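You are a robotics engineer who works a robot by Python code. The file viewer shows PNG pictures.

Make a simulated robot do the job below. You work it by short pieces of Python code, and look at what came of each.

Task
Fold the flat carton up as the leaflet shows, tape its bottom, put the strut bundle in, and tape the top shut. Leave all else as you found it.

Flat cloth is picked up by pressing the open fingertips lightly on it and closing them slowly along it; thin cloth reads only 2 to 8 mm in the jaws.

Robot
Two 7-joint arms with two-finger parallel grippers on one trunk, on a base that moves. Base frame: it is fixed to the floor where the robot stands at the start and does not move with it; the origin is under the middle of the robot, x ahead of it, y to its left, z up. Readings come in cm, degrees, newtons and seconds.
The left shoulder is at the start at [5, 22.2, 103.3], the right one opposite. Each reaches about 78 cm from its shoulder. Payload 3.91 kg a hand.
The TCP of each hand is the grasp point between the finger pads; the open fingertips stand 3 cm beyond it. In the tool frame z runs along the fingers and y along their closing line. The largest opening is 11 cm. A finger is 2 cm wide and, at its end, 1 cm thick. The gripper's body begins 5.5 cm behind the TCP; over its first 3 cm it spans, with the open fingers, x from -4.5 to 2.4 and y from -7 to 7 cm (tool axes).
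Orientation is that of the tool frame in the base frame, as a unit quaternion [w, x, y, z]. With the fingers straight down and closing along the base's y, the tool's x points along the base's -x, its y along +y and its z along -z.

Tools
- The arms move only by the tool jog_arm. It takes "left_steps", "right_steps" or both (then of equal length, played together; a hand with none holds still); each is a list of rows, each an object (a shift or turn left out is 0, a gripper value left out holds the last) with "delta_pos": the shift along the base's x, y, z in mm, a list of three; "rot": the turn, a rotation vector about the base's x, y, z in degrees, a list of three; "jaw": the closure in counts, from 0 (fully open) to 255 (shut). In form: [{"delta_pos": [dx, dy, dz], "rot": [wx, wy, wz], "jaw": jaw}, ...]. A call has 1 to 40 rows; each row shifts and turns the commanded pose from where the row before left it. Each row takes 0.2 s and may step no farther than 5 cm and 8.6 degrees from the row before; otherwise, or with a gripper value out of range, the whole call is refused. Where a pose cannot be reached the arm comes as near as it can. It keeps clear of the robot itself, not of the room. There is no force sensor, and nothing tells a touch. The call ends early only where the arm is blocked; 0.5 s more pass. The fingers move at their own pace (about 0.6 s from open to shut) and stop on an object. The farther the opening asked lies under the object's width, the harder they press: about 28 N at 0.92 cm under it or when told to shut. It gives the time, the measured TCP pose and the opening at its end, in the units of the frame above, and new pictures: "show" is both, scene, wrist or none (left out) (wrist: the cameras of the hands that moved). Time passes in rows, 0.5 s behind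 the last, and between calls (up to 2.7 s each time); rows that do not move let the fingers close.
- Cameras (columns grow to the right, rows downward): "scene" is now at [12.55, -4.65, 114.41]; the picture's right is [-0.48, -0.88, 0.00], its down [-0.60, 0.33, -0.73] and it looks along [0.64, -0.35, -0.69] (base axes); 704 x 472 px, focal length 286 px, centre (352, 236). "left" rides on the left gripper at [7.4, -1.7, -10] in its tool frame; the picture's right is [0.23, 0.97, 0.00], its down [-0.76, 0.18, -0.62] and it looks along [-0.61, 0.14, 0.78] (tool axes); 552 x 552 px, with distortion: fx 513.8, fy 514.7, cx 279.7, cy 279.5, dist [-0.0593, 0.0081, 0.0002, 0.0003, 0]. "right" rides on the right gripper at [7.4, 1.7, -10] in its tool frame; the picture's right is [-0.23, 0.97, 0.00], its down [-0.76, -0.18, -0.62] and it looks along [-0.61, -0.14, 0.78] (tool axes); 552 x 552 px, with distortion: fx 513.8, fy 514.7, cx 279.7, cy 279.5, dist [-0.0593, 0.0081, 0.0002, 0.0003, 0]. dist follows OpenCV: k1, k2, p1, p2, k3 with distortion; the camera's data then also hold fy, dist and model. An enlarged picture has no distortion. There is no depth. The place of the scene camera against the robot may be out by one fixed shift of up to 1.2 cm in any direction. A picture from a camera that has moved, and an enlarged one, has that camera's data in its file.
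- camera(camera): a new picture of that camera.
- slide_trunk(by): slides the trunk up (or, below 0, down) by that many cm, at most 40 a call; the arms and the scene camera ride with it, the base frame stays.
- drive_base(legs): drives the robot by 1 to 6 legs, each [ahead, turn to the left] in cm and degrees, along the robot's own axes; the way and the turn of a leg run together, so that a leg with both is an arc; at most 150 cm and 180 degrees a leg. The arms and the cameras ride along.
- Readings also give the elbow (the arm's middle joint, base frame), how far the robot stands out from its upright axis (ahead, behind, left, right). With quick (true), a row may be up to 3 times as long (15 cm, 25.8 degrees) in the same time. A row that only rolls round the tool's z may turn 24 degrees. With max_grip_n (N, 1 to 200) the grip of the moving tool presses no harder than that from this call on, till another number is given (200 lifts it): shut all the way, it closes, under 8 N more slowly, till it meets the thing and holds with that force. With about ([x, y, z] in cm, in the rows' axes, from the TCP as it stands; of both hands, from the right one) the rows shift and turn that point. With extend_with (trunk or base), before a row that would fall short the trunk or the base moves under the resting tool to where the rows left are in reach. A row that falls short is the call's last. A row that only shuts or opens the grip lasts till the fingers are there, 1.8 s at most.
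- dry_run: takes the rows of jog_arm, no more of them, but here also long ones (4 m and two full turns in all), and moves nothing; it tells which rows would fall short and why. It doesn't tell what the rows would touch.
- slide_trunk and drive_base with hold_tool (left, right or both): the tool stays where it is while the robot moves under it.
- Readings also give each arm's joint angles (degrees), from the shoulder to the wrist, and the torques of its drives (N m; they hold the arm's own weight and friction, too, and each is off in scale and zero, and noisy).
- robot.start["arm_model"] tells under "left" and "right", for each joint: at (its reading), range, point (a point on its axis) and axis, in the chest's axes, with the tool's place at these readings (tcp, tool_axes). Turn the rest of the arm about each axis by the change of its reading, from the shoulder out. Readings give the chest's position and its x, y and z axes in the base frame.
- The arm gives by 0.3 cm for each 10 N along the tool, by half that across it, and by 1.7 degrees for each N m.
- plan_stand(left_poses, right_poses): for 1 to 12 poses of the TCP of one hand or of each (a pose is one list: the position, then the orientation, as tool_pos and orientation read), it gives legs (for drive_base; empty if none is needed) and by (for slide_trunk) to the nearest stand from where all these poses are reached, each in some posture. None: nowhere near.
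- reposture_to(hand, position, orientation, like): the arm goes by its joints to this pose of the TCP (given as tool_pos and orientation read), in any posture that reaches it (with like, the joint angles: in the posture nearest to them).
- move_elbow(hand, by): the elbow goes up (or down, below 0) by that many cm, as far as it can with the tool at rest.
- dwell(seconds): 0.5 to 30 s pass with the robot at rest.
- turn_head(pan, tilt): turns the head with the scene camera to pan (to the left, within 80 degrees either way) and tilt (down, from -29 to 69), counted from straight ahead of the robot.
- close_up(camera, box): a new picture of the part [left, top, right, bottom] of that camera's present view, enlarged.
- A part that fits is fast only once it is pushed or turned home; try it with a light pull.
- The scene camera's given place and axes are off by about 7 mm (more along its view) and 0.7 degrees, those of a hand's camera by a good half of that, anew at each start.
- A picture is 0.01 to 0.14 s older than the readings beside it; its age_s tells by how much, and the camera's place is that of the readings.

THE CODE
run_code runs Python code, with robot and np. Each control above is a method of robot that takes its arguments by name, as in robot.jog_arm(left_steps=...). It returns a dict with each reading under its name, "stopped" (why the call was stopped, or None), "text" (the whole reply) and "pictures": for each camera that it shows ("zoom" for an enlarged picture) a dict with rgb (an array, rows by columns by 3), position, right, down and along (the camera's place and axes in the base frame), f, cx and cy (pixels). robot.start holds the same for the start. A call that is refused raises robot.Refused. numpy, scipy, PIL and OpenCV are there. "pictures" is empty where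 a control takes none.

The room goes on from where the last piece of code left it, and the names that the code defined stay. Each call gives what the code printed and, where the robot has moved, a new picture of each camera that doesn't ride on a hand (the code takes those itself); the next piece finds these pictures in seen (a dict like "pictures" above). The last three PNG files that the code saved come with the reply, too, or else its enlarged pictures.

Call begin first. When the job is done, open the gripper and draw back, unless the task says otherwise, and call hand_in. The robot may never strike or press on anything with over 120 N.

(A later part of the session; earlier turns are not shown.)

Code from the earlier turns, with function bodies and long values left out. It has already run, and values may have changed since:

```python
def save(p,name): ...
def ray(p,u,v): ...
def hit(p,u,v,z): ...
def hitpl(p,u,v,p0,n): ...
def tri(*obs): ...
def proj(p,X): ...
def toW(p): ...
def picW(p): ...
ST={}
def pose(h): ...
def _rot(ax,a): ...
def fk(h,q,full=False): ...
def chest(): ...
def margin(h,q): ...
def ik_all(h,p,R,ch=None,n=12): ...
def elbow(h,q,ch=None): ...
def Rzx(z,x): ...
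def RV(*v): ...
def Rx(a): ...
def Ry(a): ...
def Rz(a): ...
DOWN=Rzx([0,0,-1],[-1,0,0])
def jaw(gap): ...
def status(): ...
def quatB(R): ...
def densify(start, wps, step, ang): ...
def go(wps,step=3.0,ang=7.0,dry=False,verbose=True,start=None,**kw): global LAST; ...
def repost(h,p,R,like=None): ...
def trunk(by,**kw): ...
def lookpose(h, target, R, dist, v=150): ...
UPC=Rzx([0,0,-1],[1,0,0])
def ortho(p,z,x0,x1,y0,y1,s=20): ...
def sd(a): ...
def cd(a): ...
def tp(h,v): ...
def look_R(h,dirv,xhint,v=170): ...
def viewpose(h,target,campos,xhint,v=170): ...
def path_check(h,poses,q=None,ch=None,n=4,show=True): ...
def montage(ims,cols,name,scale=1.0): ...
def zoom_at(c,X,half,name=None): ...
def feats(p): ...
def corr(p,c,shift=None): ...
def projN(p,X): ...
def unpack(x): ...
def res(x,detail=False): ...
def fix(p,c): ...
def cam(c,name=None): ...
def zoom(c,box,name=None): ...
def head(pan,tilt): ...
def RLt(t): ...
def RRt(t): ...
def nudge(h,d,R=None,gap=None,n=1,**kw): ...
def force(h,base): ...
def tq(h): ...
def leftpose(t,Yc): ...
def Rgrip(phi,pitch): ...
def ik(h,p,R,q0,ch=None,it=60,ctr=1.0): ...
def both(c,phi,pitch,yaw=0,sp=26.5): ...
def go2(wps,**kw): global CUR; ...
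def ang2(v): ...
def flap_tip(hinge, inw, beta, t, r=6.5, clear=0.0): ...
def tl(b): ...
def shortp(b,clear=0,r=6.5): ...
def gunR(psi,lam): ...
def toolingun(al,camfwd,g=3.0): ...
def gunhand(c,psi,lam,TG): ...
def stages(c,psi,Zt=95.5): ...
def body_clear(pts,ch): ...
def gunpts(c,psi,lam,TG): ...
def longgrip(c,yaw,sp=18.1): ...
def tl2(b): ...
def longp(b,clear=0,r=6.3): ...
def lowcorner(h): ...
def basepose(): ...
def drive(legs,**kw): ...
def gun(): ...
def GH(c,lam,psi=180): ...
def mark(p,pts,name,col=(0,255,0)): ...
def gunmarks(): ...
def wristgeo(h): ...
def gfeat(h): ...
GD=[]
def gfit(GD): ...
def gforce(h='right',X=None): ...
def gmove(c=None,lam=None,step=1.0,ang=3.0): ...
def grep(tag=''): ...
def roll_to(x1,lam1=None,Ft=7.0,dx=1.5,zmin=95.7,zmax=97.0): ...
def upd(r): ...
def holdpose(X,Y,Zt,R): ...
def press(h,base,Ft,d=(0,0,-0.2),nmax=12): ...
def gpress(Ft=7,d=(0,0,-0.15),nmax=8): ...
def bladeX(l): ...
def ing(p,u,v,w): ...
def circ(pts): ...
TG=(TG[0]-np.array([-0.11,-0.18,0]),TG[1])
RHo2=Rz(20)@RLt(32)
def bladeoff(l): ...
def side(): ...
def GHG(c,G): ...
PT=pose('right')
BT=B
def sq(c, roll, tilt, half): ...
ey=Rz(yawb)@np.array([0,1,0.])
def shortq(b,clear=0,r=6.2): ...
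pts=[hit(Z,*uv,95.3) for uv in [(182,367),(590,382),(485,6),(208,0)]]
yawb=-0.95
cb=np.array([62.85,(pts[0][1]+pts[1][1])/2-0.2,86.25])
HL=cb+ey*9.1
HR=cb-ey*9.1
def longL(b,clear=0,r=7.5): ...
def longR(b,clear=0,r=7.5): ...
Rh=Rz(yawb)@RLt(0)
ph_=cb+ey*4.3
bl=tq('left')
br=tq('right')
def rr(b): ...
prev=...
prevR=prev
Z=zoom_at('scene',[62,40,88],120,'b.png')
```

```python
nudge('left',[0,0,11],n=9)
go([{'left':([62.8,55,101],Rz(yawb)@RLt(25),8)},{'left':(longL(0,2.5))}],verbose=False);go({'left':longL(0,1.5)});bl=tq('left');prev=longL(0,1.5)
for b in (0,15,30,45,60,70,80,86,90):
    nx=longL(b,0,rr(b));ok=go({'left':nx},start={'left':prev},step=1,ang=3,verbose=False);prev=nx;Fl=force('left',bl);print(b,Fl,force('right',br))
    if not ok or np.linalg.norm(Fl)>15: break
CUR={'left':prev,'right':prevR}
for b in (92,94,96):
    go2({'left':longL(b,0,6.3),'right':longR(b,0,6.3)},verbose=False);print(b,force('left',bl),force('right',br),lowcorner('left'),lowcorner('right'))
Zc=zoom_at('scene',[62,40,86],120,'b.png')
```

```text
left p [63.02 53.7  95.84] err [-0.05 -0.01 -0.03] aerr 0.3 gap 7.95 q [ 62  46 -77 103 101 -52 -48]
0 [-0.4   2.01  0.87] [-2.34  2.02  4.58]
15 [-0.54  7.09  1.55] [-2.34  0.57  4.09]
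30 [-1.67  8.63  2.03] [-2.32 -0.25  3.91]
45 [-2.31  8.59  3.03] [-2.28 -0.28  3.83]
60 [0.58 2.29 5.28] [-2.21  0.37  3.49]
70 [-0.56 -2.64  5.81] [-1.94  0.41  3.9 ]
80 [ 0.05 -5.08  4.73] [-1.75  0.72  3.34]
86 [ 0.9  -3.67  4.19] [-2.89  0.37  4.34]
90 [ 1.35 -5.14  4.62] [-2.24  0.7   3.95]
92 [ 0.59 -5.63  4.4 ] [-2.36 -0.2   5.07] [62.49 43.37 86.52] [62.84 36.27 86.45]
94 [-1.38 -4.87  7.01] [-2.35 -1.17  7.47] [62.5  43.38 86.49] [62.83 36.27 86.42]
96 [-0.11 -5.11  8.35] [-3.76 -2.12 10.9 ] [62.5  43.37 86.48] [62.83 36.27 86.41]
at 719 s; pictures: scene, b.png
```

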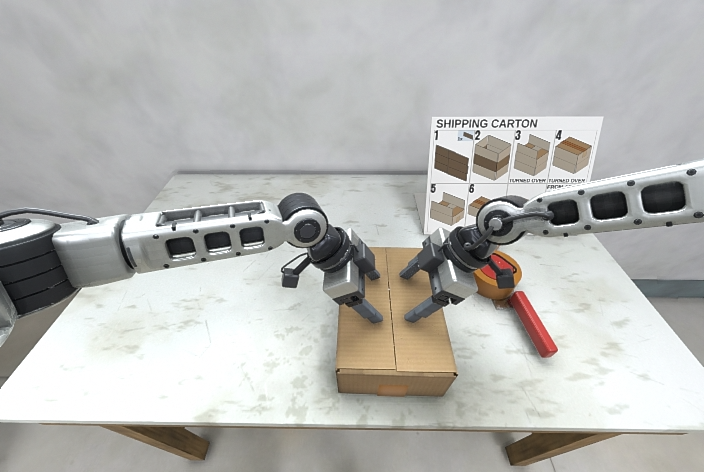

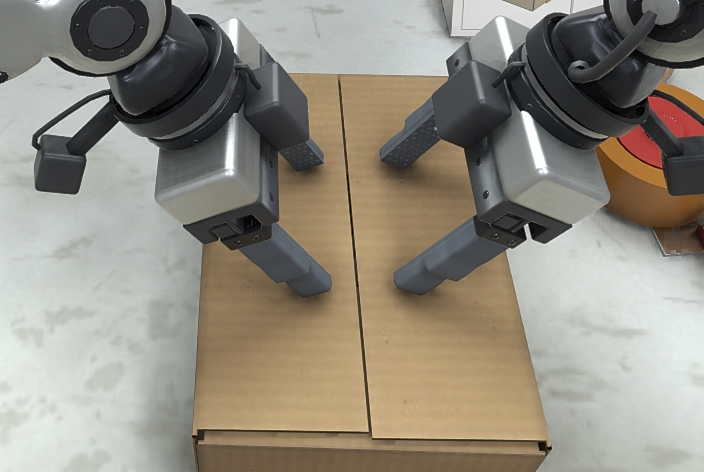

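```python
sn,sf=hit(Zc,370,435,86.4),hit(Zc,339,75,86.4);print(sn,sf,ang2(sf-sn),'near wall',hit(Zc,370,449,85.9))
go2([{'left':longL(b,0,6.3),'right':longR(b,0,6.3)} for b in(80,65,50,35)],step=1.2,ang=4,verbose=False)
go({'left':([60,57,102],None),'right':([62,20,100],None)},verbose=False)
Wp=[{'right':([60,14,98],Rz(-45)@Ry(-15)@UPC,4.2)},{'right':(PT[0]-PT[1][:,2]*12,PT[1])},{'right':(PT[0]-PT[1][:,2]*8,PT[1])}]
path_check('right',[pose('right')]+[w['right'][:2] for w in Wp]+[PT])
r=go(Wp,dry=True)
if 'every row' in r['text']: go(Wp);B=cam('right','a.png')
Z=zoom_at('scene',[62,40,86],120,'b.png')
```

```text
[50.04 40.23 86.4 ] [75.52 39.89 86.4 ] -0.7665238794760411 near wall [49.52 40.23 85.9 ]
[62.03 19.98 99.97] [ 0.01  0.63 -0.77] [ 86.  74. -99. 100. -54.  63. 104.] err 0.0 elb [ 35.86  -3.05 120.9 ]
[60. 14. 98.] [ 0.18 -0.18 -0.97] [  87.   72.  -99.  121. -112.   82.   97.] err 0.0 elb [ 36.53  -2.8  121.12]
[57.69 10.84 89.18] [ 0.56  0.05 -0.82] [  49.   89.  -88.  124. -150.   35.   62.] err 0.0 elb [ 27.58  -4.79 120.38]
[59.95 11.04 85.88] [ 0.56  0.05 -0.82] [   5.   79.  -42.  116. -148.   38.   52.] err 0.0 elb [ 27.85  -3.97 114.91]
[64.46 11.43 79.29] [ 0.56  0.05 -0.82] [   0.   53.  -24.   98. -145.   43.   24.] err 0.0 elb [ 27.48   1.77 103.21]
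every row is in reach
right p [60.24 10.87 85.91] err [ 0.29 -0.17  0.03] aerr 0.3 gap 4.19 q [  87   82 -128  117 -154   32   69]
at 728 s; pictures: scene, a.png, b.png
```

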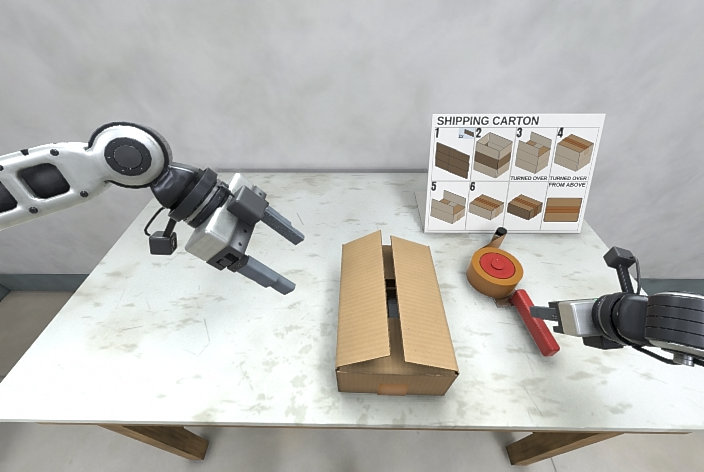

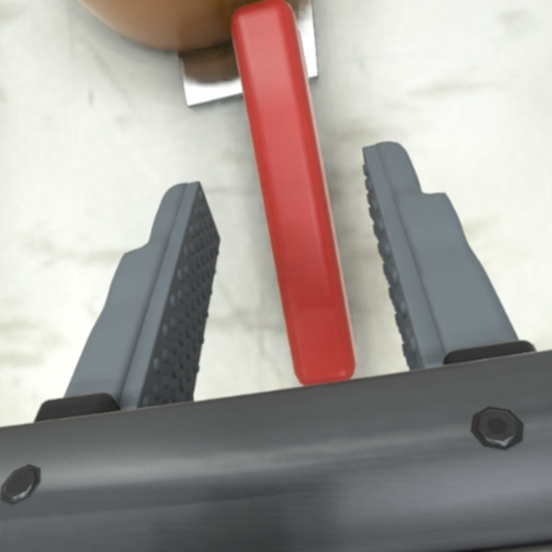

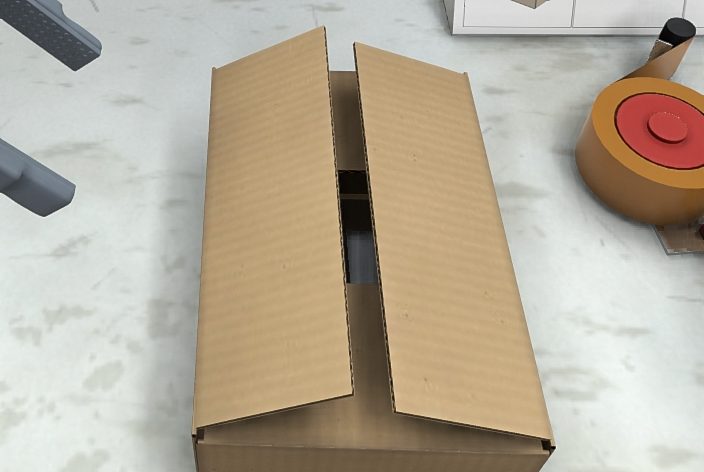

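```python
go({'right':(PT[0]-PT[1][:,2]*3,PT[1])},step=1.5);go({'right':(PT[0]+[0,0,0.2],PT[1])},step=1);go({'right':(PT[0]+[0,0,0.05],PT[1])})
for g in (3.2,2.2,0): nudge('right',[0,0,0],gap=g,n=2)
PT2=pose('right');print(ST['right_finger_gap'],PT2[0]-PT[0])
nudge('right',[0,0,5],n=8);B=cam('right')
montage([BT['rgb'],B['rgb']],2,'a.png')
```

```text
right p [62.45 11.57 81.92] err [-0.32  0.29  0.16] aerr 0.3 gap 4.19 q [  74   72 -121  107 -162   30   80]
right p [64.69 11.2  79.56] err [ 0.23 -0.22  0.07] aerr 0.3 gap 4.19 q [  64   68 -111   99 -160   27   76]
right p [64.24 11.51 79.3 ] err [-0.22  0.09 -0.04] aerr 0.3 gap 4.19 q [  63   68 -111   99 -161   27   77]
2.2 [-0.22  0.08  0.01]
at 735 s; pictures: scene, a.png
```

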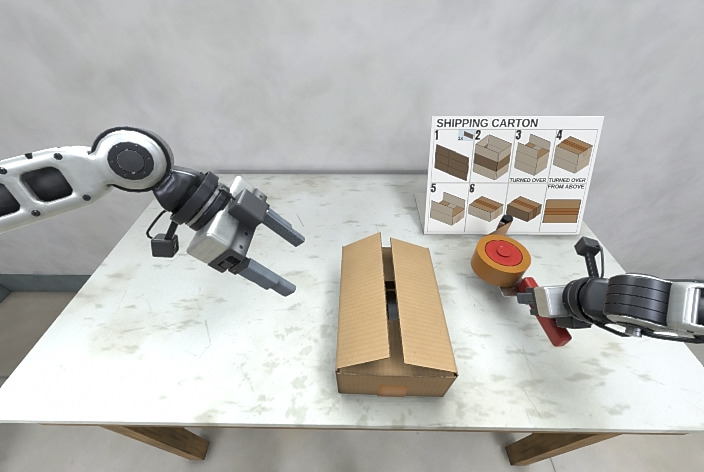

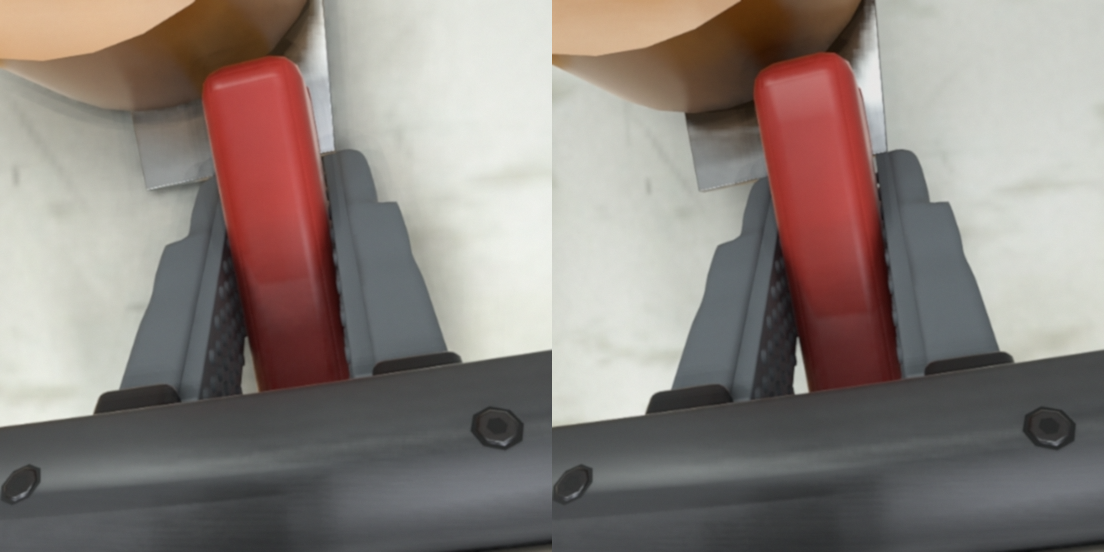

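```python
PSI=179.23
def GH(c,lam): return gunhand(c,PSI,lam,TG)
def Ysm(X): return 40.23+(X-50.04)*(39.89-40.23)/25.48
go({'right':(pose('right')[0]+[0,3,12],None)},verbose=False)
Wp=[{'right':GH([82,28,100],75)},{'right':GH([76,36,97],40)},{'right':GH([70,40,96],10)}]
path_check('right',[pose('right')]+[w['right'][:2] for w in Wp])
r=go(Wp,dry=True)
GD2=[]
if 'every row' in r['text']:
    for c,l in [([82,28,100],75),([80,32,98],60),([76,36,97],40),([73,38,96],25),([70,40,96],10),([68,40,96],-3),([68,40,96],-10),([68,40,96],5),([70,40,96],20),([70,40,96],8)]:
        go({'right':GH(c,l)},ang=5,verbose=False);GD2.append((gfeat('right'),tq('right')[4:],ST['right_joint angles']));print(l,np.round(ST['right_joint angles']),gforce())
    GX=gfit(GD+GD2)
    go({'left':([66,56,98],RLt(50),11)},verbose=False)
    O,G=gun();A=cam('left');mark(A,gunmarks()+[O+G@np.array([1.2*cd(a),1.2*sd(a),-2.6]) for a in range(0,360,45)],'a.png')
    Z=zoom_at('scene',O+[0,0,2],60);mark(Z,gunmarks(),'b.png')
```

```text
[64.2  14.61 96.1 ] [ 0.56  0.05 -0.83] [  77.   81.  -97.  123. -129.   50.   52.] err 0.0 elb [ 32.14  -4.08 119.69]
[ 63.09  28.22 108.67] [ 0.54  0.83 -0.15] [ 51.  83. -71. 123.   2.  16.  -6.] err 0.0 elb [ 30.41  -4.32 118.52]
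[ 65.48  36.11 114.95] [ 0.36  0.83 -0.42] [ 92.  66. -89. 119. -63.  30. 107.] err 0.0 elb [ 39.59  -1.37 121.96]
[ 69.87  39.97 116.8 ] [ 0.1   0.83 -0.54] [ 95.  48. -86.  95. -49.  52. 122.] err 0.0 elb [ 47.17   4.42 123.26]
every row is in reach
75 [ 67.  84. -87. 123.   8.  16. -12.] [ 0.37 -0.01 -0.7 ]
60 [ 104.   76. -116.  125.  -28.   11.   47.] [ 1.43 -0.01 -1.24]
40 [ 127.   60. -131.  119.  -26.   18.   77.] [-0.98  0.01  1.99]
25 [ 128.   50. -131.  108.  -15.   28.   85.] [-0.57  0.02  2.13]
10 [ 125.   41. -129.   94.   -7.   41.   94.] [ 0.01 -0.   -0.  ]
-3 [ 118.   34. -126.   79.   -6.   55.  101.] [ 0.01 -0.   -0.21]
-10 [ 113.   29. -125.   67.   -3.   64.  104.] [ 0.01  0.   -0.8 ]
5 [ 122.   40. -126.   92.  -10.   46.  100.] [ 0.38 -0.    0.42]
20 [ 127.   48. -128.  110.  -18.   29.   95.] [-0.39  0.01  1.35]
8 [ 122.   41. -125.   92.  -12.   43.   98.] [ 0.06 -0.    0.6 ]
[ 0.32 -0.1   1.89  0.17 -0.1   0.08] [0.1  0.07 0.04]
at 755 s; pictures: scene, a.png, b.png
```

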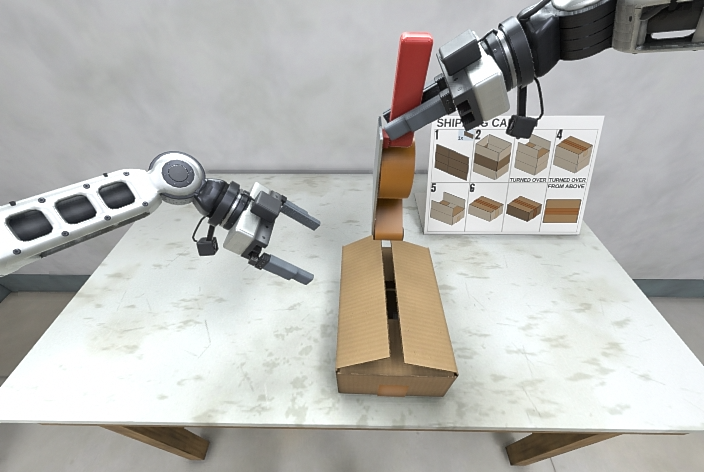

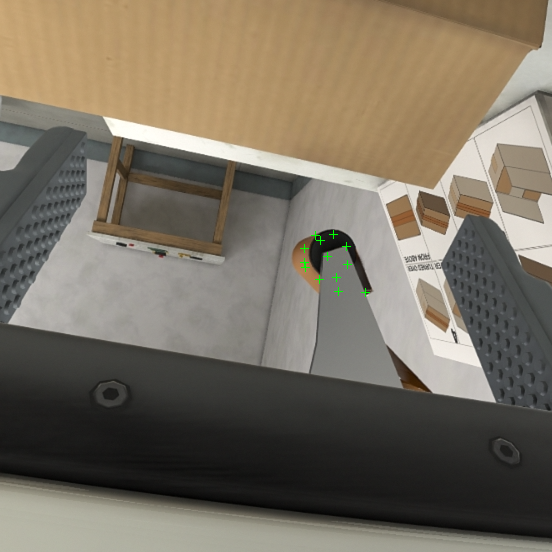

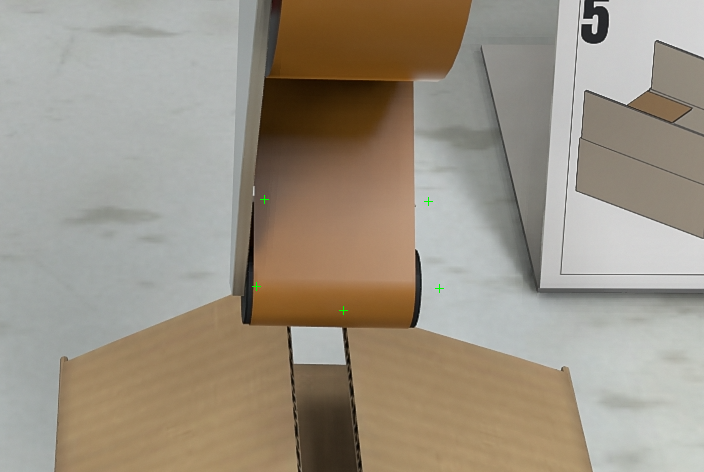

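```python
TG=(TG[0]-np.array([0.15,0.25,-0.35]),TG[1])
go({'right':GH([70,40,96],8),'left':([58,56,102],RLt(25),4)},verbose=False)
drive([[26.5-basepose()[0],0]])
RH=Rz(-0.8)@Ry(-25)@DOWN;XH=56.5
Wp=[{'left':([61,50,102],Rz(-45)@Ry(-10)@DOWN)},{'left':([XH,Ysm(XH),96],RH)}]
r=go(Wp,dry=True)
if 'every row' in r['text']:
    go(Wp);go({'left':([XH,Ysm(XH),95],RH)});bl=tq('left')
    for i in range(14):
        z=pose('left')[0][2]
        nudge('left',[0,0,-1.0 if z>91 else -0.25],n=2);F=force('left',bl);print(pose('left')[0],F)
        if F[2]>15 or pose('left')[0][2]<89.3: break
A=cam('left','a.png')
```

```text
base [26.8 47.3  0.1] None
every row is in reach
left p [56.14 40.07 95.93] err [-0.36 -0.08 -0.07] aerr 0.5 gap 4.04 q [  77   -3  -99  115   52 -100  116]
left p [56.48 40.05 95.05] err [-0.02 -0.09  0.05] aerr 0.5 gap 4.04 q [  76   -2 -100  115   51  -99  116]
[56.7  40.06 93.92] [ 1.22 -0.16 -0.66]
[56.56 40.11 93.11] [ 0.85 -0.49 -0.35]
[56.61 40.21 92.07] [-0.48  0.01  1.81]
[56.58 40.21 91.13] [0.27 0.23 3.49]
[56.66 40.03 90.04] [-0.73 -0.86  4.29]
[56.58 40.14 90.05] [-1.33 -0.52  5.21]
[56.65 40.06 89.71] [ 0.54 -2.92  3.14]
[56.57 40.23 89.55] [-0.03 -0.74  6.86]
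[56.57 40.21 89.52] [ 0.47  1.97 13.84]
[56.55 40.2  89.51] [-0.27  6.94 21.01]
at 768 s; pictures: scene, a.png
```

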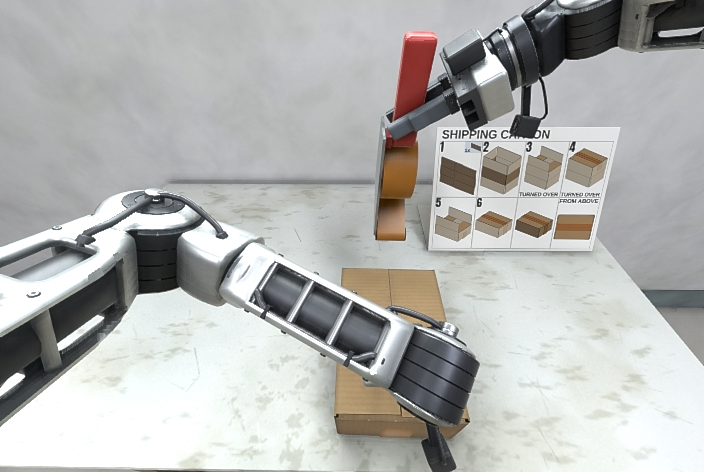

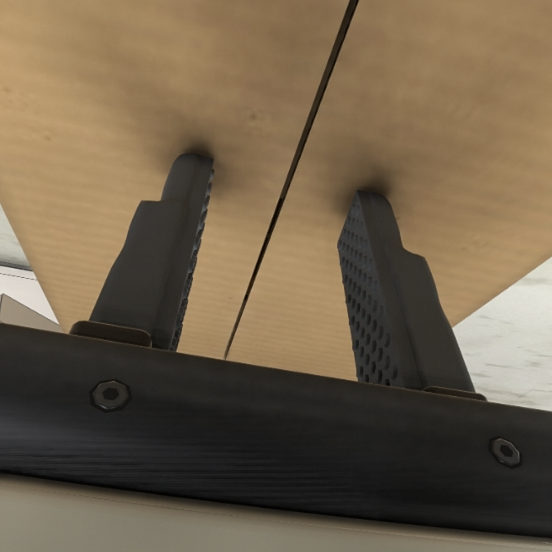

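```python
nudge('left',[0,0,0.12]);print(force('left',bl))
Z=zoom_at('scene',[74,40,86],60);
Wp=[{'right':GH([79.6,Ysm(78),93],8)},{'right':GH([79.5,Ysm(78),87],3)},{'right':GH([78.8,Ysm(78),81.9],-4)}]
r=go(Wp,dry=True)
if 'every row' in r['text']:
    go(Wp,step=1.5,ang=3);go(Wp[-1]);GC={'c':np.array([78.8,Ysm(78),81.9]),'lam':-4.0}
    bl=tq('left');grep()
Z=zoom_at('scene',[75,40,88],60,'b.png')
```

```text
[-0.86  6.77 20.04]
every row is in reach
right p [ 83.43  39.57 102.32] err [-0.03  0.16  0.04] aerr 0.3 gap 2.2 q [  95   26 -122   58   -6   58   88]
right p [ 83.43  39.43 102.38] err [-0.02  0.02  0.1 ] aerr 0.2 gap 2.2 q [  95   26 -122   58   -6   59   88]
 cmd [78.8  39.86 81.9 ] lam -4 meas [78.74 39.85 82.01] F [0.19 0.05] gap 2.2 Fl [0. 0. 0.]
at 772 s; pictures: scene, b.png
```

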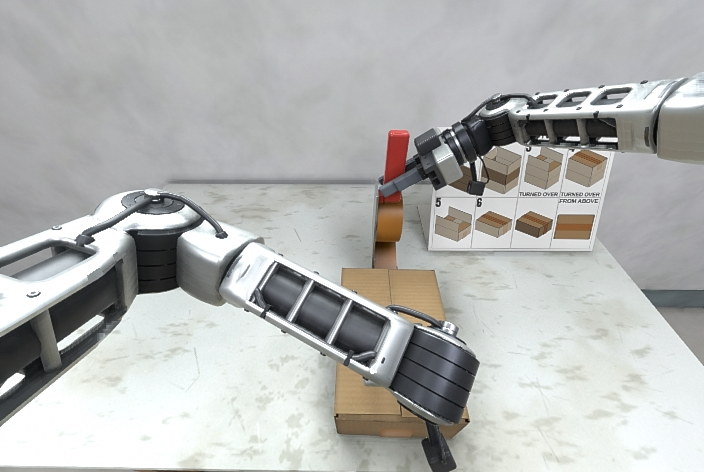

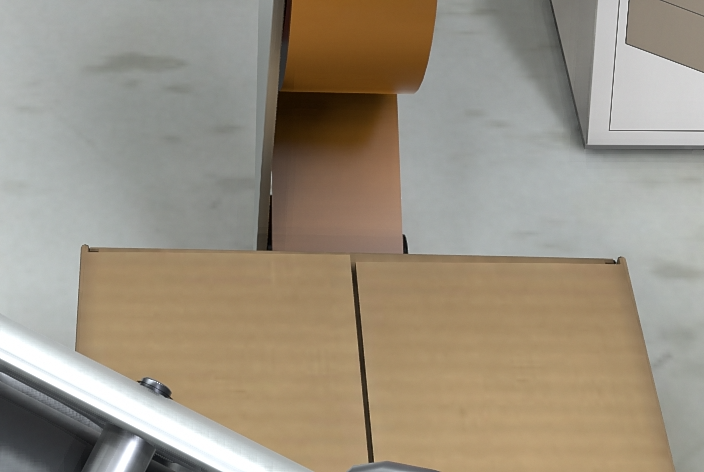

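```python
print('tape',hitpl(Z,273,240,[77.9,0,0],[1,0,0]),hitpl(Z,402,240,[77.9,0,0],[1,0,0]),'seam',hit(Z,353,260,86.4),hit(Z,371,455,86.4),'far edge',hit(Z,353,254,86.1))
dY=hit(Z,353,260,86.4)[1]-(hitpl(Z,273,240,[77.9,0,0],[1,0,0])[1]+hitpl(Z,402,240,[77.9,0,0],[1,0,0])[1])/2;print(dY)
dY=float(np.clip(dY,-0.4,0.4))
gmove([78.0,Ysm(78)+dY,81.9]);grep()
for i in range(14):
    gmove(GC['c']+[-0.2,0,0]);F=grep()
    if F[0]>4.6: break
for i in range(6):
    gmove(GC['c']+[np.clip((F[0]-4.6)*0.08,-0.1,0.1),0,0.65],step=0.35);F=grep()
```

```text
tape [77.9  42.41 84.33] [77.9  37.78 84.34] seam [75.37 39.92 86.4 ] [67.77 39.99 86.4 ] far edge [75.87 39.85 86.1 ]
-0.176622484923584
 cmd [78.   39.68 81.9 ] lam -4 meas [77.97 39.37 81.92] F [ 0.13 -0.37] gap 2.2 Fl [ 0.14 -0.01  0.01]
 cmd [77.8  39.68 81.9 ] lam -4 meas [77.77 39.46 81.88] F [0.07 0.01] gap 2.2 Fl [-0.37  0.4   1.11]
 cmd [77.6  39.68 81.9 ] lam -4 meas [77.6  39.28 81.87] F [0.21 0.07] gap 2.2 Fl [-0.04  0.01  1.03]
 cmd [77.4  39.68 81.9 ] lam -4 meas [77.46 39.48 81.98] F [0.25 0.19] gap 2.2 Fl [0.06 0.11 0.24]
 cmd [77.2  39.68 81.9 ] lam -4 meas [77.38 39.61 81.96] F [ 1.47 -0.6 ] gap 2.2 Fl [0.   0.05 0.12]
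 cmd [77.   39.68 81.9 ] lam -4 meas [77.34 39.57 81.84] F [2.1  0.06] gap 2.2 Fl [-0.2   0.33  0.44]
 cmd [76.8  39.68 81.9 ] lam -4 meas [77.43 39.45 81.94] F [3.06 0.22] gap 2.2 Fl [-0.35  0.06  0.3 ]
 cmd [76.6  39.68 81.9 ] lam -4 meas [77.54 39.39 81.9 ] F [ 4.29 -0.28] gap 2.2 Fl [-0.08 -0.01 -0.41]
 cmd [76.4  39.68 81.9 ] lam -4 meas [77.35 39.61 81.91] F [4.71 0.25] gap 2.2 Fl [-0.72 -0.03  1.42]
 cmd [76.41 39.68 82.55] lam -4 meas [77.28 39.53 82.53] F [ 4.8  -0.42] gap 2.2 Fl [-0.63 -0.2   0.58]
 cmd [76.42 39.68 83.2 ] lam -4 meas [77.23 39.34 83.08] F [ 4.55 -0.62] gap 2.2 Fl [-0.32 -0.28 -0.12]
 cmd [76.42 39.68 83.85] lam -4 meas [77.18 39.38 83.67] F [ 4.69 -0.9 ] gap 2.2 Fl [-0.45 -0.13  0.66]
 cmd [76.43 39.68 84.5 ] lam -4 meas [77.28 39.32 84.41] F [ 4.31 -0.5 ] gap 2.2 Fl [-0.67 -0.98  0.96]
 cmd [76.41 39.68 85.15] lam -4 meas [77.28 39.36 85.08] F [ 4.51 -0.42] gap 2.2 Fl [ 0.16 -0.19 -0.43]
 cmd [76.4  39.68 85.8 ] lam -4 meas [77.23 39.49 85.69] F [ 4.95 -0.85] gap 2.2 Fl [-0.65 -0.46  0.93]
at 783 s; pictures: scene
```

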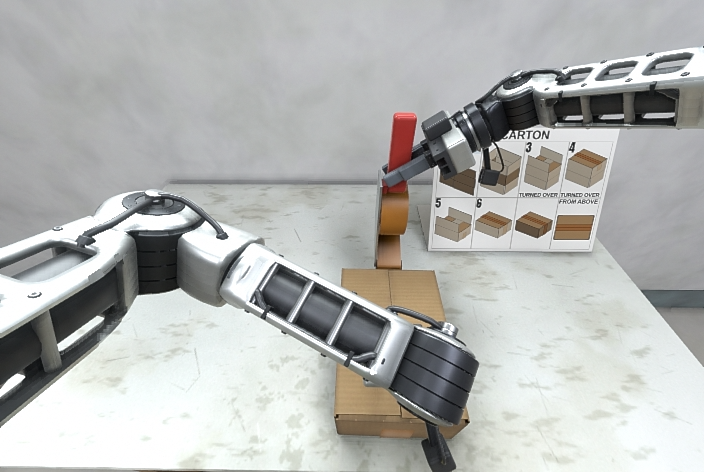

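```python
for x,z in([74.95,95.1],[74.85,95.6],[74.55,95.95],[74.1,96.15],[73.5,96.15],[72.7,96.15]):
    gmove([x+1.4,Ysm(x)+dY+0.1,z-8.78],step=0.3);F=grep()
def roll_to(x1,lam1=None,Ft=7.0,dx=1.5,zmin=86.4,zmax=88.2):
    x0=GC['c'][0];l0=GC['lam'];lam1=l0 if lam1 is None else lam1;n=int(np.ceil(abs(x1-x0)/dx));F=gforce()
    for k in range(1,n+1):
        z=np.clip(GC['c'][2]+np.clip((F[2]-Ft)*0.025,-0.15,0.12),zmin,zmax);x=x0+(x1-x0)*k/n
        if not gmove([x,Ysm(x)+dY+0.1,z],l0+(lam1-l0)*k/n,step=0.5): break
        F=grep()
        if abs(F[0])>7: break
roll_to(63.2)
A=cam('left','a.png')
```

```text
cmd [76.35 39.82 86.32] lam -4 meas [77.14 39.53 86.14] F [4.96 0.55] gap 2.2 Fl [-0.45 -0.3   0.24]
 cmd [76.25 39.82 86.82] lam -4 meas [76.64 39.76 86.91] F [2.81 2.5 ] gap 2.2 Fl [ 0.29 -0.88 -0.08]
 cmd [75.95 39.83 87.17] lam -4 meas [76.24 39.67 87.39] F [2.85 2.03] gap 2.2 Fl [-0.23  0.31  0.97]
 cmd [75.5  39.83 87.37] lam -4 meas [75.15 39.59 87.63] F [0.78 3.99] gap 2.18 Fl [ 0.35 -0.55  0.32]
 cmd [74.9  39.84 87.37] lam -4 meas [74.6  39.54 87.59] F [0.74 5.7 ] gap 2.18 Fl [ 0.74 -0.41 -0.58]
 cmd [74.1  39.85 87.37] lam -4 meas [73.9  39.63 87.74] F [0.62 6.12] gap 2.18 Fl [ 0.63 -0.61 -0.58]
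 cmd [72.74 39.85 87.35] lam -4 meas [72.48 39.61 87.64] F [0.8  6.08] gap 2.18 Fl [ 0.27 -0.5  -0.18]
 cmd [71.38 39.87 87.33] lam -4 meas [71.02 39.54 87.69] F [0.61 5.41] gap 2.18 Fl [ 0.72 -0.15 -0.46]
 cmd [70.01 39.89 87.29] lam -4 meas [69.74 39.77 87.58] F [0.84 6.57] gap 2.18 Fl [ 0.21 -0.88  0.49]
 cmd [68.65 39.91 87.27] lam -4 meas [68.38 39.56 87.73] F [0.87 5.92] gap 2.18 Fl [ 0.16 -0.68  0.32]
 cmd [67.29 39.92 87.25] lam -4 meas [67.16 39.69 87.61] F [0.72 6.67] gap 2.18 Fl [ 0.86 -0.38 -0.66]
 cmd [65.93 39.94 87.24] lam -4 meas [65.73 39.63 87.6 ] F [0.93 8.47] gap 2.18 Fl [ 0.74 -0.54 -0.26]
 cmd [64.56 39.96 87.28] lam -4 meas [64.18 39.68 87.61] F [0.98 7.13] gap 2.18 Fl [ 0.79 -0.3  -0.46]
 cmd [63.2  39.98 87.28] lam -4 meas [63.1  39.83 87.63] F [0.49 3.73] gap 2.18 Fl [ 0.13 -0.31  0.49]
at 795 s; pictures: scene, a.png
```

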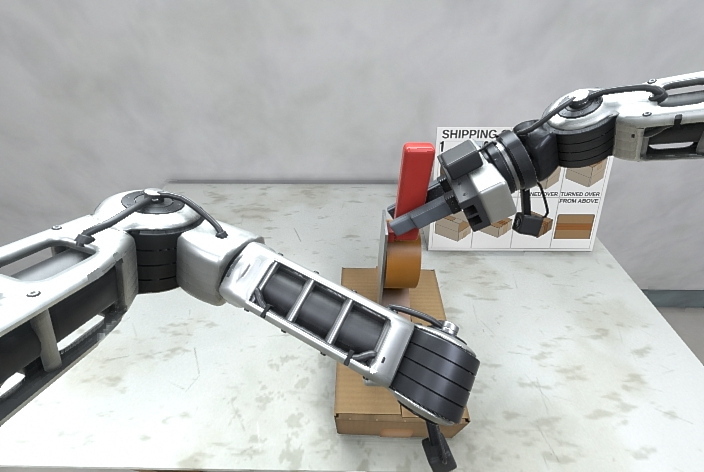

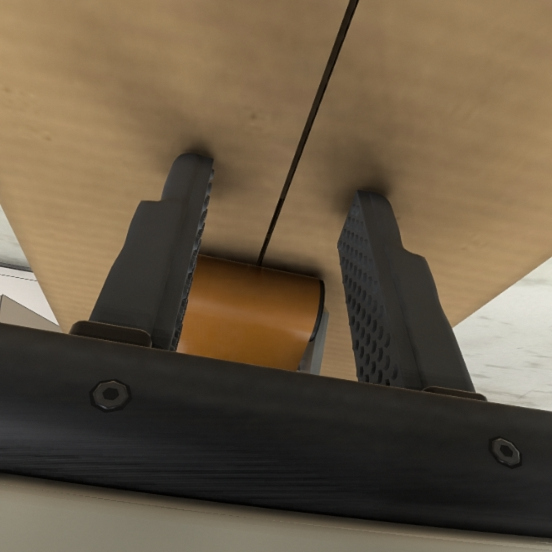

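```python
nudge('left',[0,0,0.3]);grep();nudge('left',[-0.5,0,1.5],n=4);grep()
Wp=[{'left':([56,44,94],RH)},{'left':([62,54,96],Rz(-45)@Ry(-10)@DOWN)},{'left':([76,56,94],RLt(35),11)},{'left':([82,51,92],Rz(-25)@RLt(30))}]
r=go(Wp,dry=True)
if 'every row' in r['text']: go(Wp,ang=6);grep();A=cam('left','a.png')
```

```text
cmd [63.2  39.98 87.28] lam -4 meas [63.12 39.82 87.62] F [0.55 4.35] gap 2.18 Fl [ 0.86 -5.36 -8.53]
 cmd [63.2  39.98 87.28] lam -4 meas [63.15 39.83 87.61] F [0.27 4.03] gap 2.18 Fl [  0.17  -6.19 -17.45]
every row is in reach
left p [82.07 51.17 92.01] err [0.07 0.17 0.01] aerr 0.3 gap 10.99 q [ 76   8 -87  37 111 -79 -92]
 cmd [63.2  39.98 87.28] lam -4 meas [63.15 39.82 87.61] F [0.41 5.05] gap 2.18 Fl [  4.38  -9.72 -15.72]
at 803 s; pictures: scene, a.png
```

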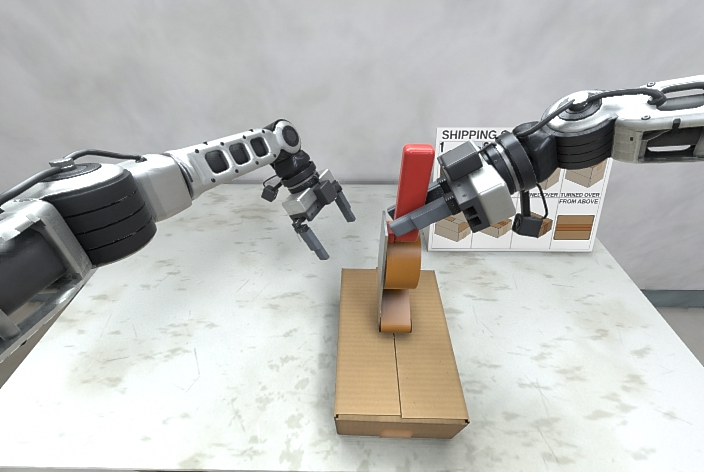

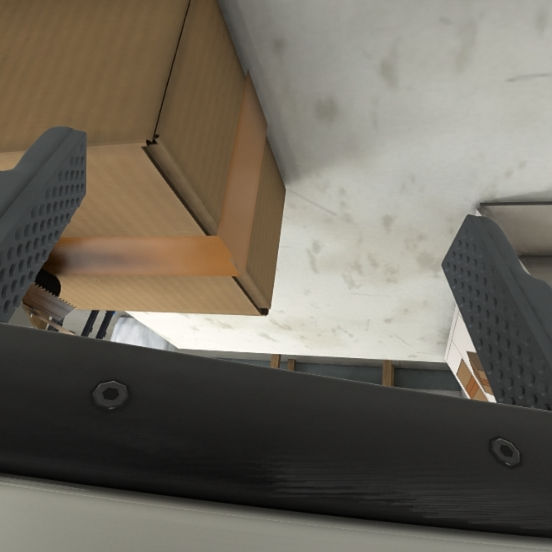

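```python
go({'left':([76,58,96],RLt(35),0)},verbose=False)
drive([[-14,0]],hold_tool='right');grep()
dY+=0.2
gpress(7)
roll_to(57,8,Ft=7.5)
roll_to(52,22,Ft=6.5)
Z=zoom_at('scene',[58,40,88],110,'b.png')
```

```text
base [12.7 47.   0.1] None
 cmd [63.2  39.98 87.28] lam -4 meas [62.85 39.63 87.75] F [0.21 4.58] gap 2.18 Fl [  5.21 -11.58 -13.28]
 cmd [63.2  39.98 87.13] lam -4 meas [62.65 39.45 87.54] F [0.56 4.12] gap 2.18 Fl [  4.86 -11.69 -13.2 ]
 cmd [63.2  39.98 86.98] lam -4 meas [62.68 39.57 87.65] F [0.73 7.28] gap 2.18 Fl [  4.58 -11.11 -12.64]
 cmd [61.96 40.19 86.97] lam -2 meas [61.28 39.84 87.55] F [1.07 8.55] gap 2.18 Fl [  4.62 -11.43 -12.4 ]
 cmd [60.72 40.21 87.  ] lam 1 meas [60.07 39.86 87.63] F [ 0.33 10.49] gap 2.18 Fl [  4.99 -11.26 -12.86]
 cmd [59.48 40.23 87.08] lam 3 meas [58.81 39.83 87.57] F [0.55 7.53] gap 2.18 Fl [  4.67 -10.98 -12.09]
 cmd [58.24 40.24 87.08] lam 6 meas [57.53 39.87 87.63] F [0.92 7.55] gap 2.18 Fl [  4.85 -11.94 -13.49]
 cmd [57.   40.26 87.08] lam 8 meas [56.49 39.95 87.65] F [ 0.99 10.37] gap 2.18 Fl [  4.79 -11.21 -12.98]
 cmd [55.75 40.28 87.17] lam 12 meas [55.35 39.83 87.7 ] F [0.66 7.49] gap 2.18 Fl [  5.08 -11.45 -12.67]
 cmd [54.5  40.29 87.2 ] lam 15 meas [54.13 39.82 87.64] F [0.54 7.6 ] gap 2.18 Fl [  5.26 -11.37 -12.7 ]
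 cmd [53.25 40.31 87.23] lam 18 meas [52.86 39.9  87.64] F [0.44 6.29] gap 2.18 Fl [  4.68 -11.54 -12.7 ]
 cmd [52.   40.33 87.22] lam 22 meas [51.68 39.9  87.66] F [0.54 6.9 ] gap 2.18 Fl [  4.77 -10.92 -12.13]
at 822 s; pictures: scene, b.png
```

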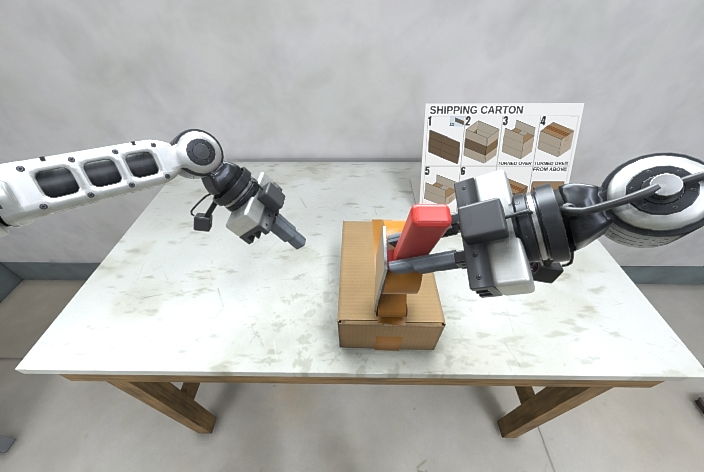

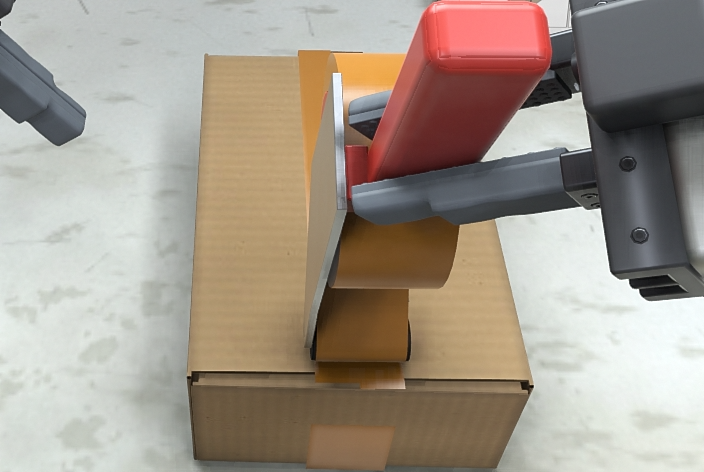

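```python
drive([[-14,0]],hold_tool='both');grep()
hp=holdpose(53.5,47.6,86.4,RHo2)
go([{'left':(hp[0]+[0,3,5],RHo2,0)}],verbose=False);go({'left':(hp[0]+[0,0,0.8],RHo2)});bl=tq('left')
press('left',bl,9);grep()
Yc2=GC['c'][1]+0.15
go([{'right':GH([51,Yc2,87.3],45)},{'right':GH([48.8,Yc2,86],65)},{'right':GH([48.8,Yc2,80],65)},{'right':GH([48.8,Yc2,82.5],38)}],dry=True)
gpress(5,nmax=4)
for lam in (30,38,46,54,62):
    F=gforce();z=GC['c'][2]+np.clip((F[2]-4.5)*0.04,-0.2,0.1)
    gmove([GC['c'][0]-0.2,Yc2,z],lam);grep()
A=cam('left','a.png')
```

```text
base [ 0.4 47.6  0. ] cut short: leg 1
 cmd [52.   40.33 87.22] lam 22 meas [51.64 40.01 87.67] F [0.27 7.24] gap 2.18 Fl [  6.2   -8.8  -12.73]
left p [52.35 47.97 90.31] err [0.04 0.01 0.04] aerr 0.3 gap 0.01 q [ 76  24 -97  79  89 -45 -18]
left [52.4  48.03 89.51] [-5.12  3.9  12.64]
 cmd [52.   40.33 87.22] lam 22 meas [51.44 39.93 87.58] F [-0.15  1.68] gap 2.18 Fl [-5.12  3.9  12.64]
every row is in reach
 cmd [52.   40.33 87.07] lam 22 meas [51.32 39.84 87.65] F [-0.49  4.28] gap 2.18 Fl [-3.46  1.75 11.6 ]
 cmd [51.8  40.48 87.06] lam 30 meas [51.28 40.18 87.73] F [-0.81  8.02] gap 2.18 Fl [-3.67  2.03 11.97]
 cmd [51.6  40.48 87.16] lam 38 meas [50.98 40.27 87.79] F [0.99 0.85] gap 2.18 Fl [-3.07  1.47 10.8 ]
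 cmd [51.4  40.48 87.02] lam 46 meas [51.05 40.05 87.72] F [1.48 2.54] gap 2.18 Fl [-3.1   1.03 11.09]
 cmd [51.2  40.48 86.94] lam 54 meas [50.85 40.15 87.77] F [1.23 3.64] gap 2.18 Fl [-3.28  1.84 10.92]
 cmd [51.   40.48 86.9 ] lam 62 meas [50.61 40.17 87.68] F [-0.01  4.76] gap 2.18 Fl [-2.78  1.45 10.75]
at 839 s; pictures: scene, a.png
```

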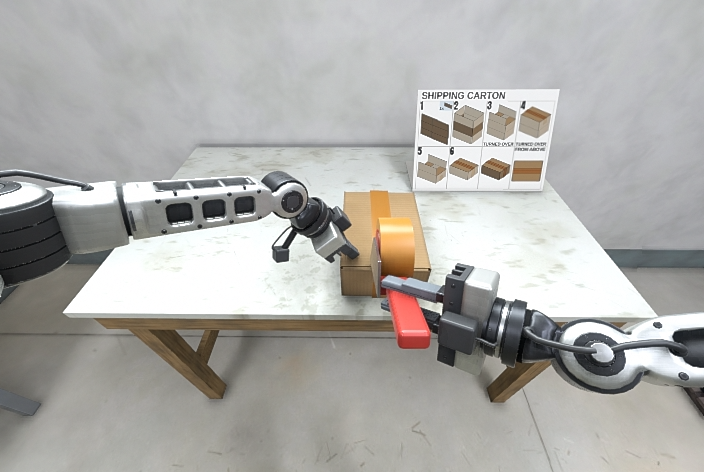

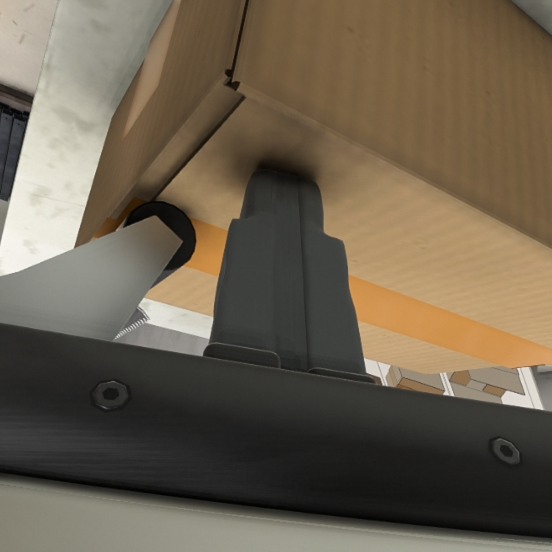

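```python
z0=GC['c'][2]
for x,dz in([48.9,0.0],[48.3,-0.15],[47.9,-0.5],[47.7,-1.0],[47.65,-1.6],[47.65,-2.3]):
    gmove([x+1.65,Yc2,z0+dz],GC['lam']+0.5,step=0.3);F=grep()
gpress(6,d=(0.15,0,0),nmax=6)
F=gforce();ims=[]
while gun()[0][2]>80.3:
    gmove(GC['c']+[np.clip((6+F[0])*0.025,-0.12,0.15),0,-0.7],step=0.35);F=grep()
A=cam('left','a.png')
```

```text
cmd [50.55 40.48 86.9 ] lam 62 meas [50.29 40.19 87.82] F [0.93 4.32] gap 2.18 Fl [-2.66  1.44 10.59]
 cmd [49.95 40.48 86.75] lam 63 meas [49.74 40.33 87.81] F [0.35 5.83] gap 2.18 Fl [-2.89  1.88 11.68]
 cmd [49.55 40.48 86.4 ] lam 64 meas [48.86 40.28 87.05] F [-2.66  5.69] gap 2.18 Fl [-1.32  0.43  9.34]
 cmd [49.35 40.48 85.9 ] lam 64 meas [48.82 40.16 86.92] F [-4.18  9.29] gap 2.18 Fl [-1.89  0.77 10.08]
 cmd [49.3  40.48 85.3 ] lam 64 meas [48.53 40.4  86.77] F [-9.97 13.77] gap 2.21 Fl [-0.37 -0.31  8.54]
 cmd [49.3  40.48 84.6 ] lam 65 meas [48.69 40.57 86.24] F [-14.77  16.67] gap 2.3 Fl [ 5.14 -3.59  6.63]
 cmd [49.18 40.48 83.9 ] lam 65 meas [48.25 40.78 85.52] F [-17.79  19.06] gap 2.35 Fl [ 5.48 -3.51  6.73]
 cmd [49.06 40.48 83.2 ] lam 65 meas [48.48 40.79 84.74] F [-17.98  19.48] gap 2.52 Fl [ 8.54 -5.42  5.17]
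 cmd [48.94 40.48 82.5 ] lam 65 meas [48.35 40.98 84.13] F [-18.12  19.58] gap 2.64 Fl [ 9.27 -6.72  4.45]
 cmd [48.82 40.48 81.8 ] lam 65 meas [48.27 41.29 83.54] F [-18.17  20.  ] gap 2.74 Fl [ 8.71 -6.16  4.98]
 cmd [48.7  40.48 81.1 ] lam 65 meas [48.05 41.04 82.92] F [-20.26  21.07] gap 2.84 Fl [ 9.39 -6.73  4.05]
 cmd [48.58 40.48 80.4 ] lam 65 meas [47.89 41.1  82.23] F [-24.01  23.7 ] gap 2.95 Fl [ 9.61 -6.62  4.2 ]
 cmd [48.46 40.48 79.7 ] lam 65 meas [47.83 41.19 81.77] F [-22.37  22.97] gap 3.04 Fl [ 9.34 -6.34  4.98]
 cmd [48.34 40.48 79.  ] lam 65 meas [47.68 41.26 81.13] F [-25.94  25.1 ] gap 3.2 Fl [ 9.68 -6.57  4.2 ]
 cmd [48.22 40.48 78.3 ] lam 65 meas [47.63 41.11 80.31] F [-26.36  25.52] gap 3.33 Fl [ 9.28 -6.43  5.11]
 cmd [48.1  40.48 77.6 ] lam 65 meas [47.74 40.96 79.75] F [-25.67  25.4 ] gap 3.45 Fl [ 9.77 -6.52  4.16]
at 854 s; pictures: scene, a.png
```

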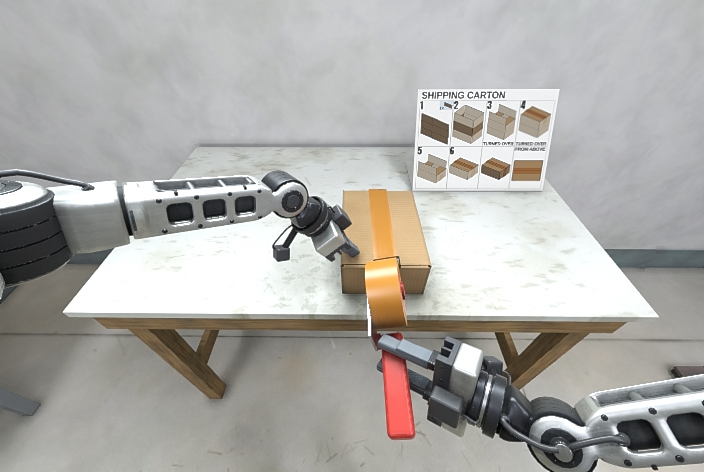

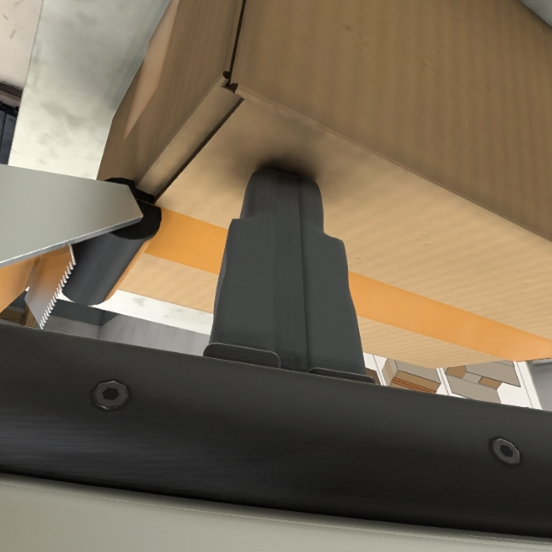

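```python
B=cam('right');ims=[B['rgb']]
while GC['c'][2]<86.0:
    gmove(GC['c']+[0.06,0,0.7],step=0.35);F=grep()
    if np.linalg.norm(F)<3: break
ims+=[cam('right')['rgb'],cam('left')['rgb']];montage(ims,3,'a.png',0.75)
```

```text
cmd [48.16 40.48 78.3 ] lam 65 meas [47.32 40.7  79.83] F [-16.98  18.25] gap 3.45 Fl [ 8.78 -6.09  5.55]
 cmd [48.22 40.48 79.  ] lam 65 meas [47.96 40.19 80.18] F [-1.86  8.48] gap 3.45 Fl [ 7.19 -5.45  5.99]
 cmd [48.28 40.48 79.7 ] lam 65 meas [48.06 40.11 80.49] F [-1.86  6.13] gap 3.41 Fl [ 6.12 -4.26  7.6 ]
 cmd [48.34 40.48 80.4 ] lam 65 meas [48.09 39.99 81.26] F [0.14 4.65] gap 3.25 Fl [ 6.23 -4.61  6.95]
 cmd [48.4  40.48 81.1 ] lam 65 meas [48.  40.2 81.8] F [-2.97  6.66] gap 3.11 Fl [ 6.55 -4.65  7.27]
 cmd [48.46 40.48 81.8 ] lam 65 meas [48.11 40.11 82.4 ] F [-2.65  6.1 ] gap 2.89 Fl [ 6.76 -4.39  7.16]
 cmd [48.52 40.48 82.5 ] lam 65 meas [48.23 39.97 83.31] F [-2.32  5.61] gap 2.74 Fl [ 6.43 -4.64  7.33]
 cmd [48.58 40.48 83.2 ] lam 65 meas [48.01 39.9  83.4 ] F [ 1.6  -1.28] gap 2.16 Fl [ 5.86 -4.04  7.66]
at 862 s; pictures: scene, a.png
```

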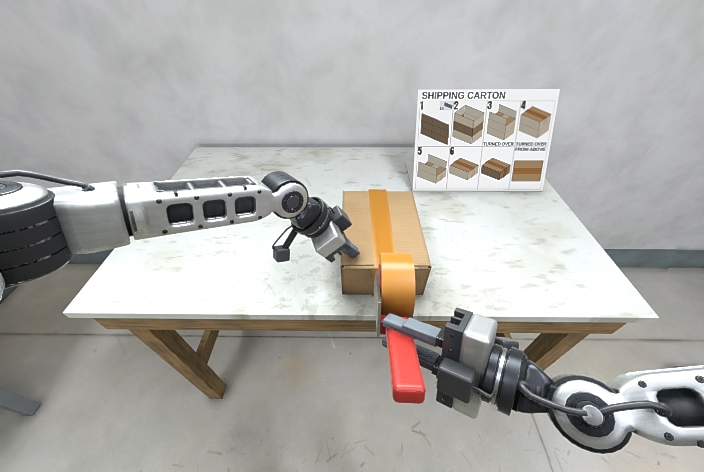

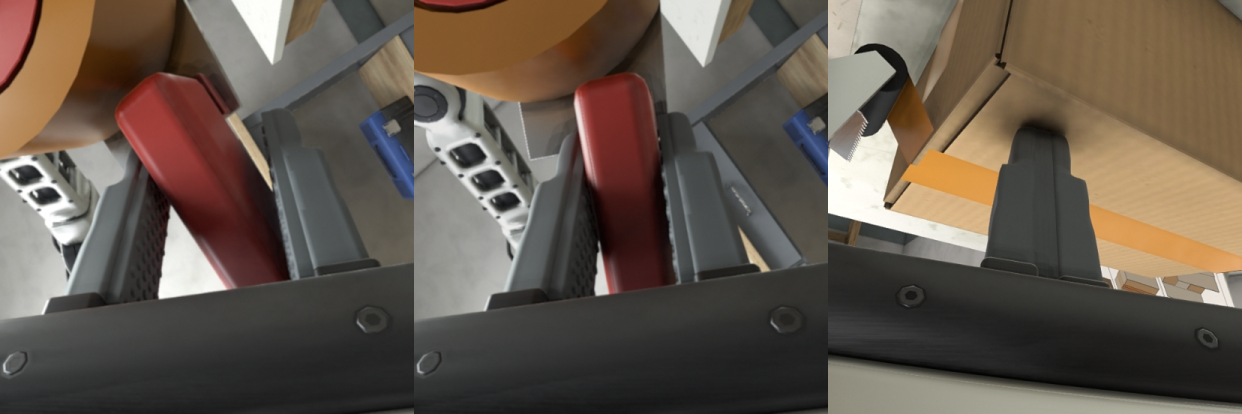

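```python
O,G=gun();A=cam('left');B=cam('right')
ZL=zoom('left',[0,30,220,250]);mark(ZL,gunmarks()+[O+G@np.array([1.2*cd(a),1.2*sd(a),-2.6]) for a in range(0,360,45)],'a.png')
ZS=zoom_at('scene',[40,40,88],75);mark(ZS,gunmarks(),'b.png');mark(B,gunmarks(),'c.png');print(O,G)
```

```text
[48.01 39.9  83.4 ] [[ 0.9   0.44 -0.02]
 [-0.02 -0.01 -1.  ]
 [-0.44  0.9   0.  ]]
at 862 s; pictures: a.png, b.png, c.png
```

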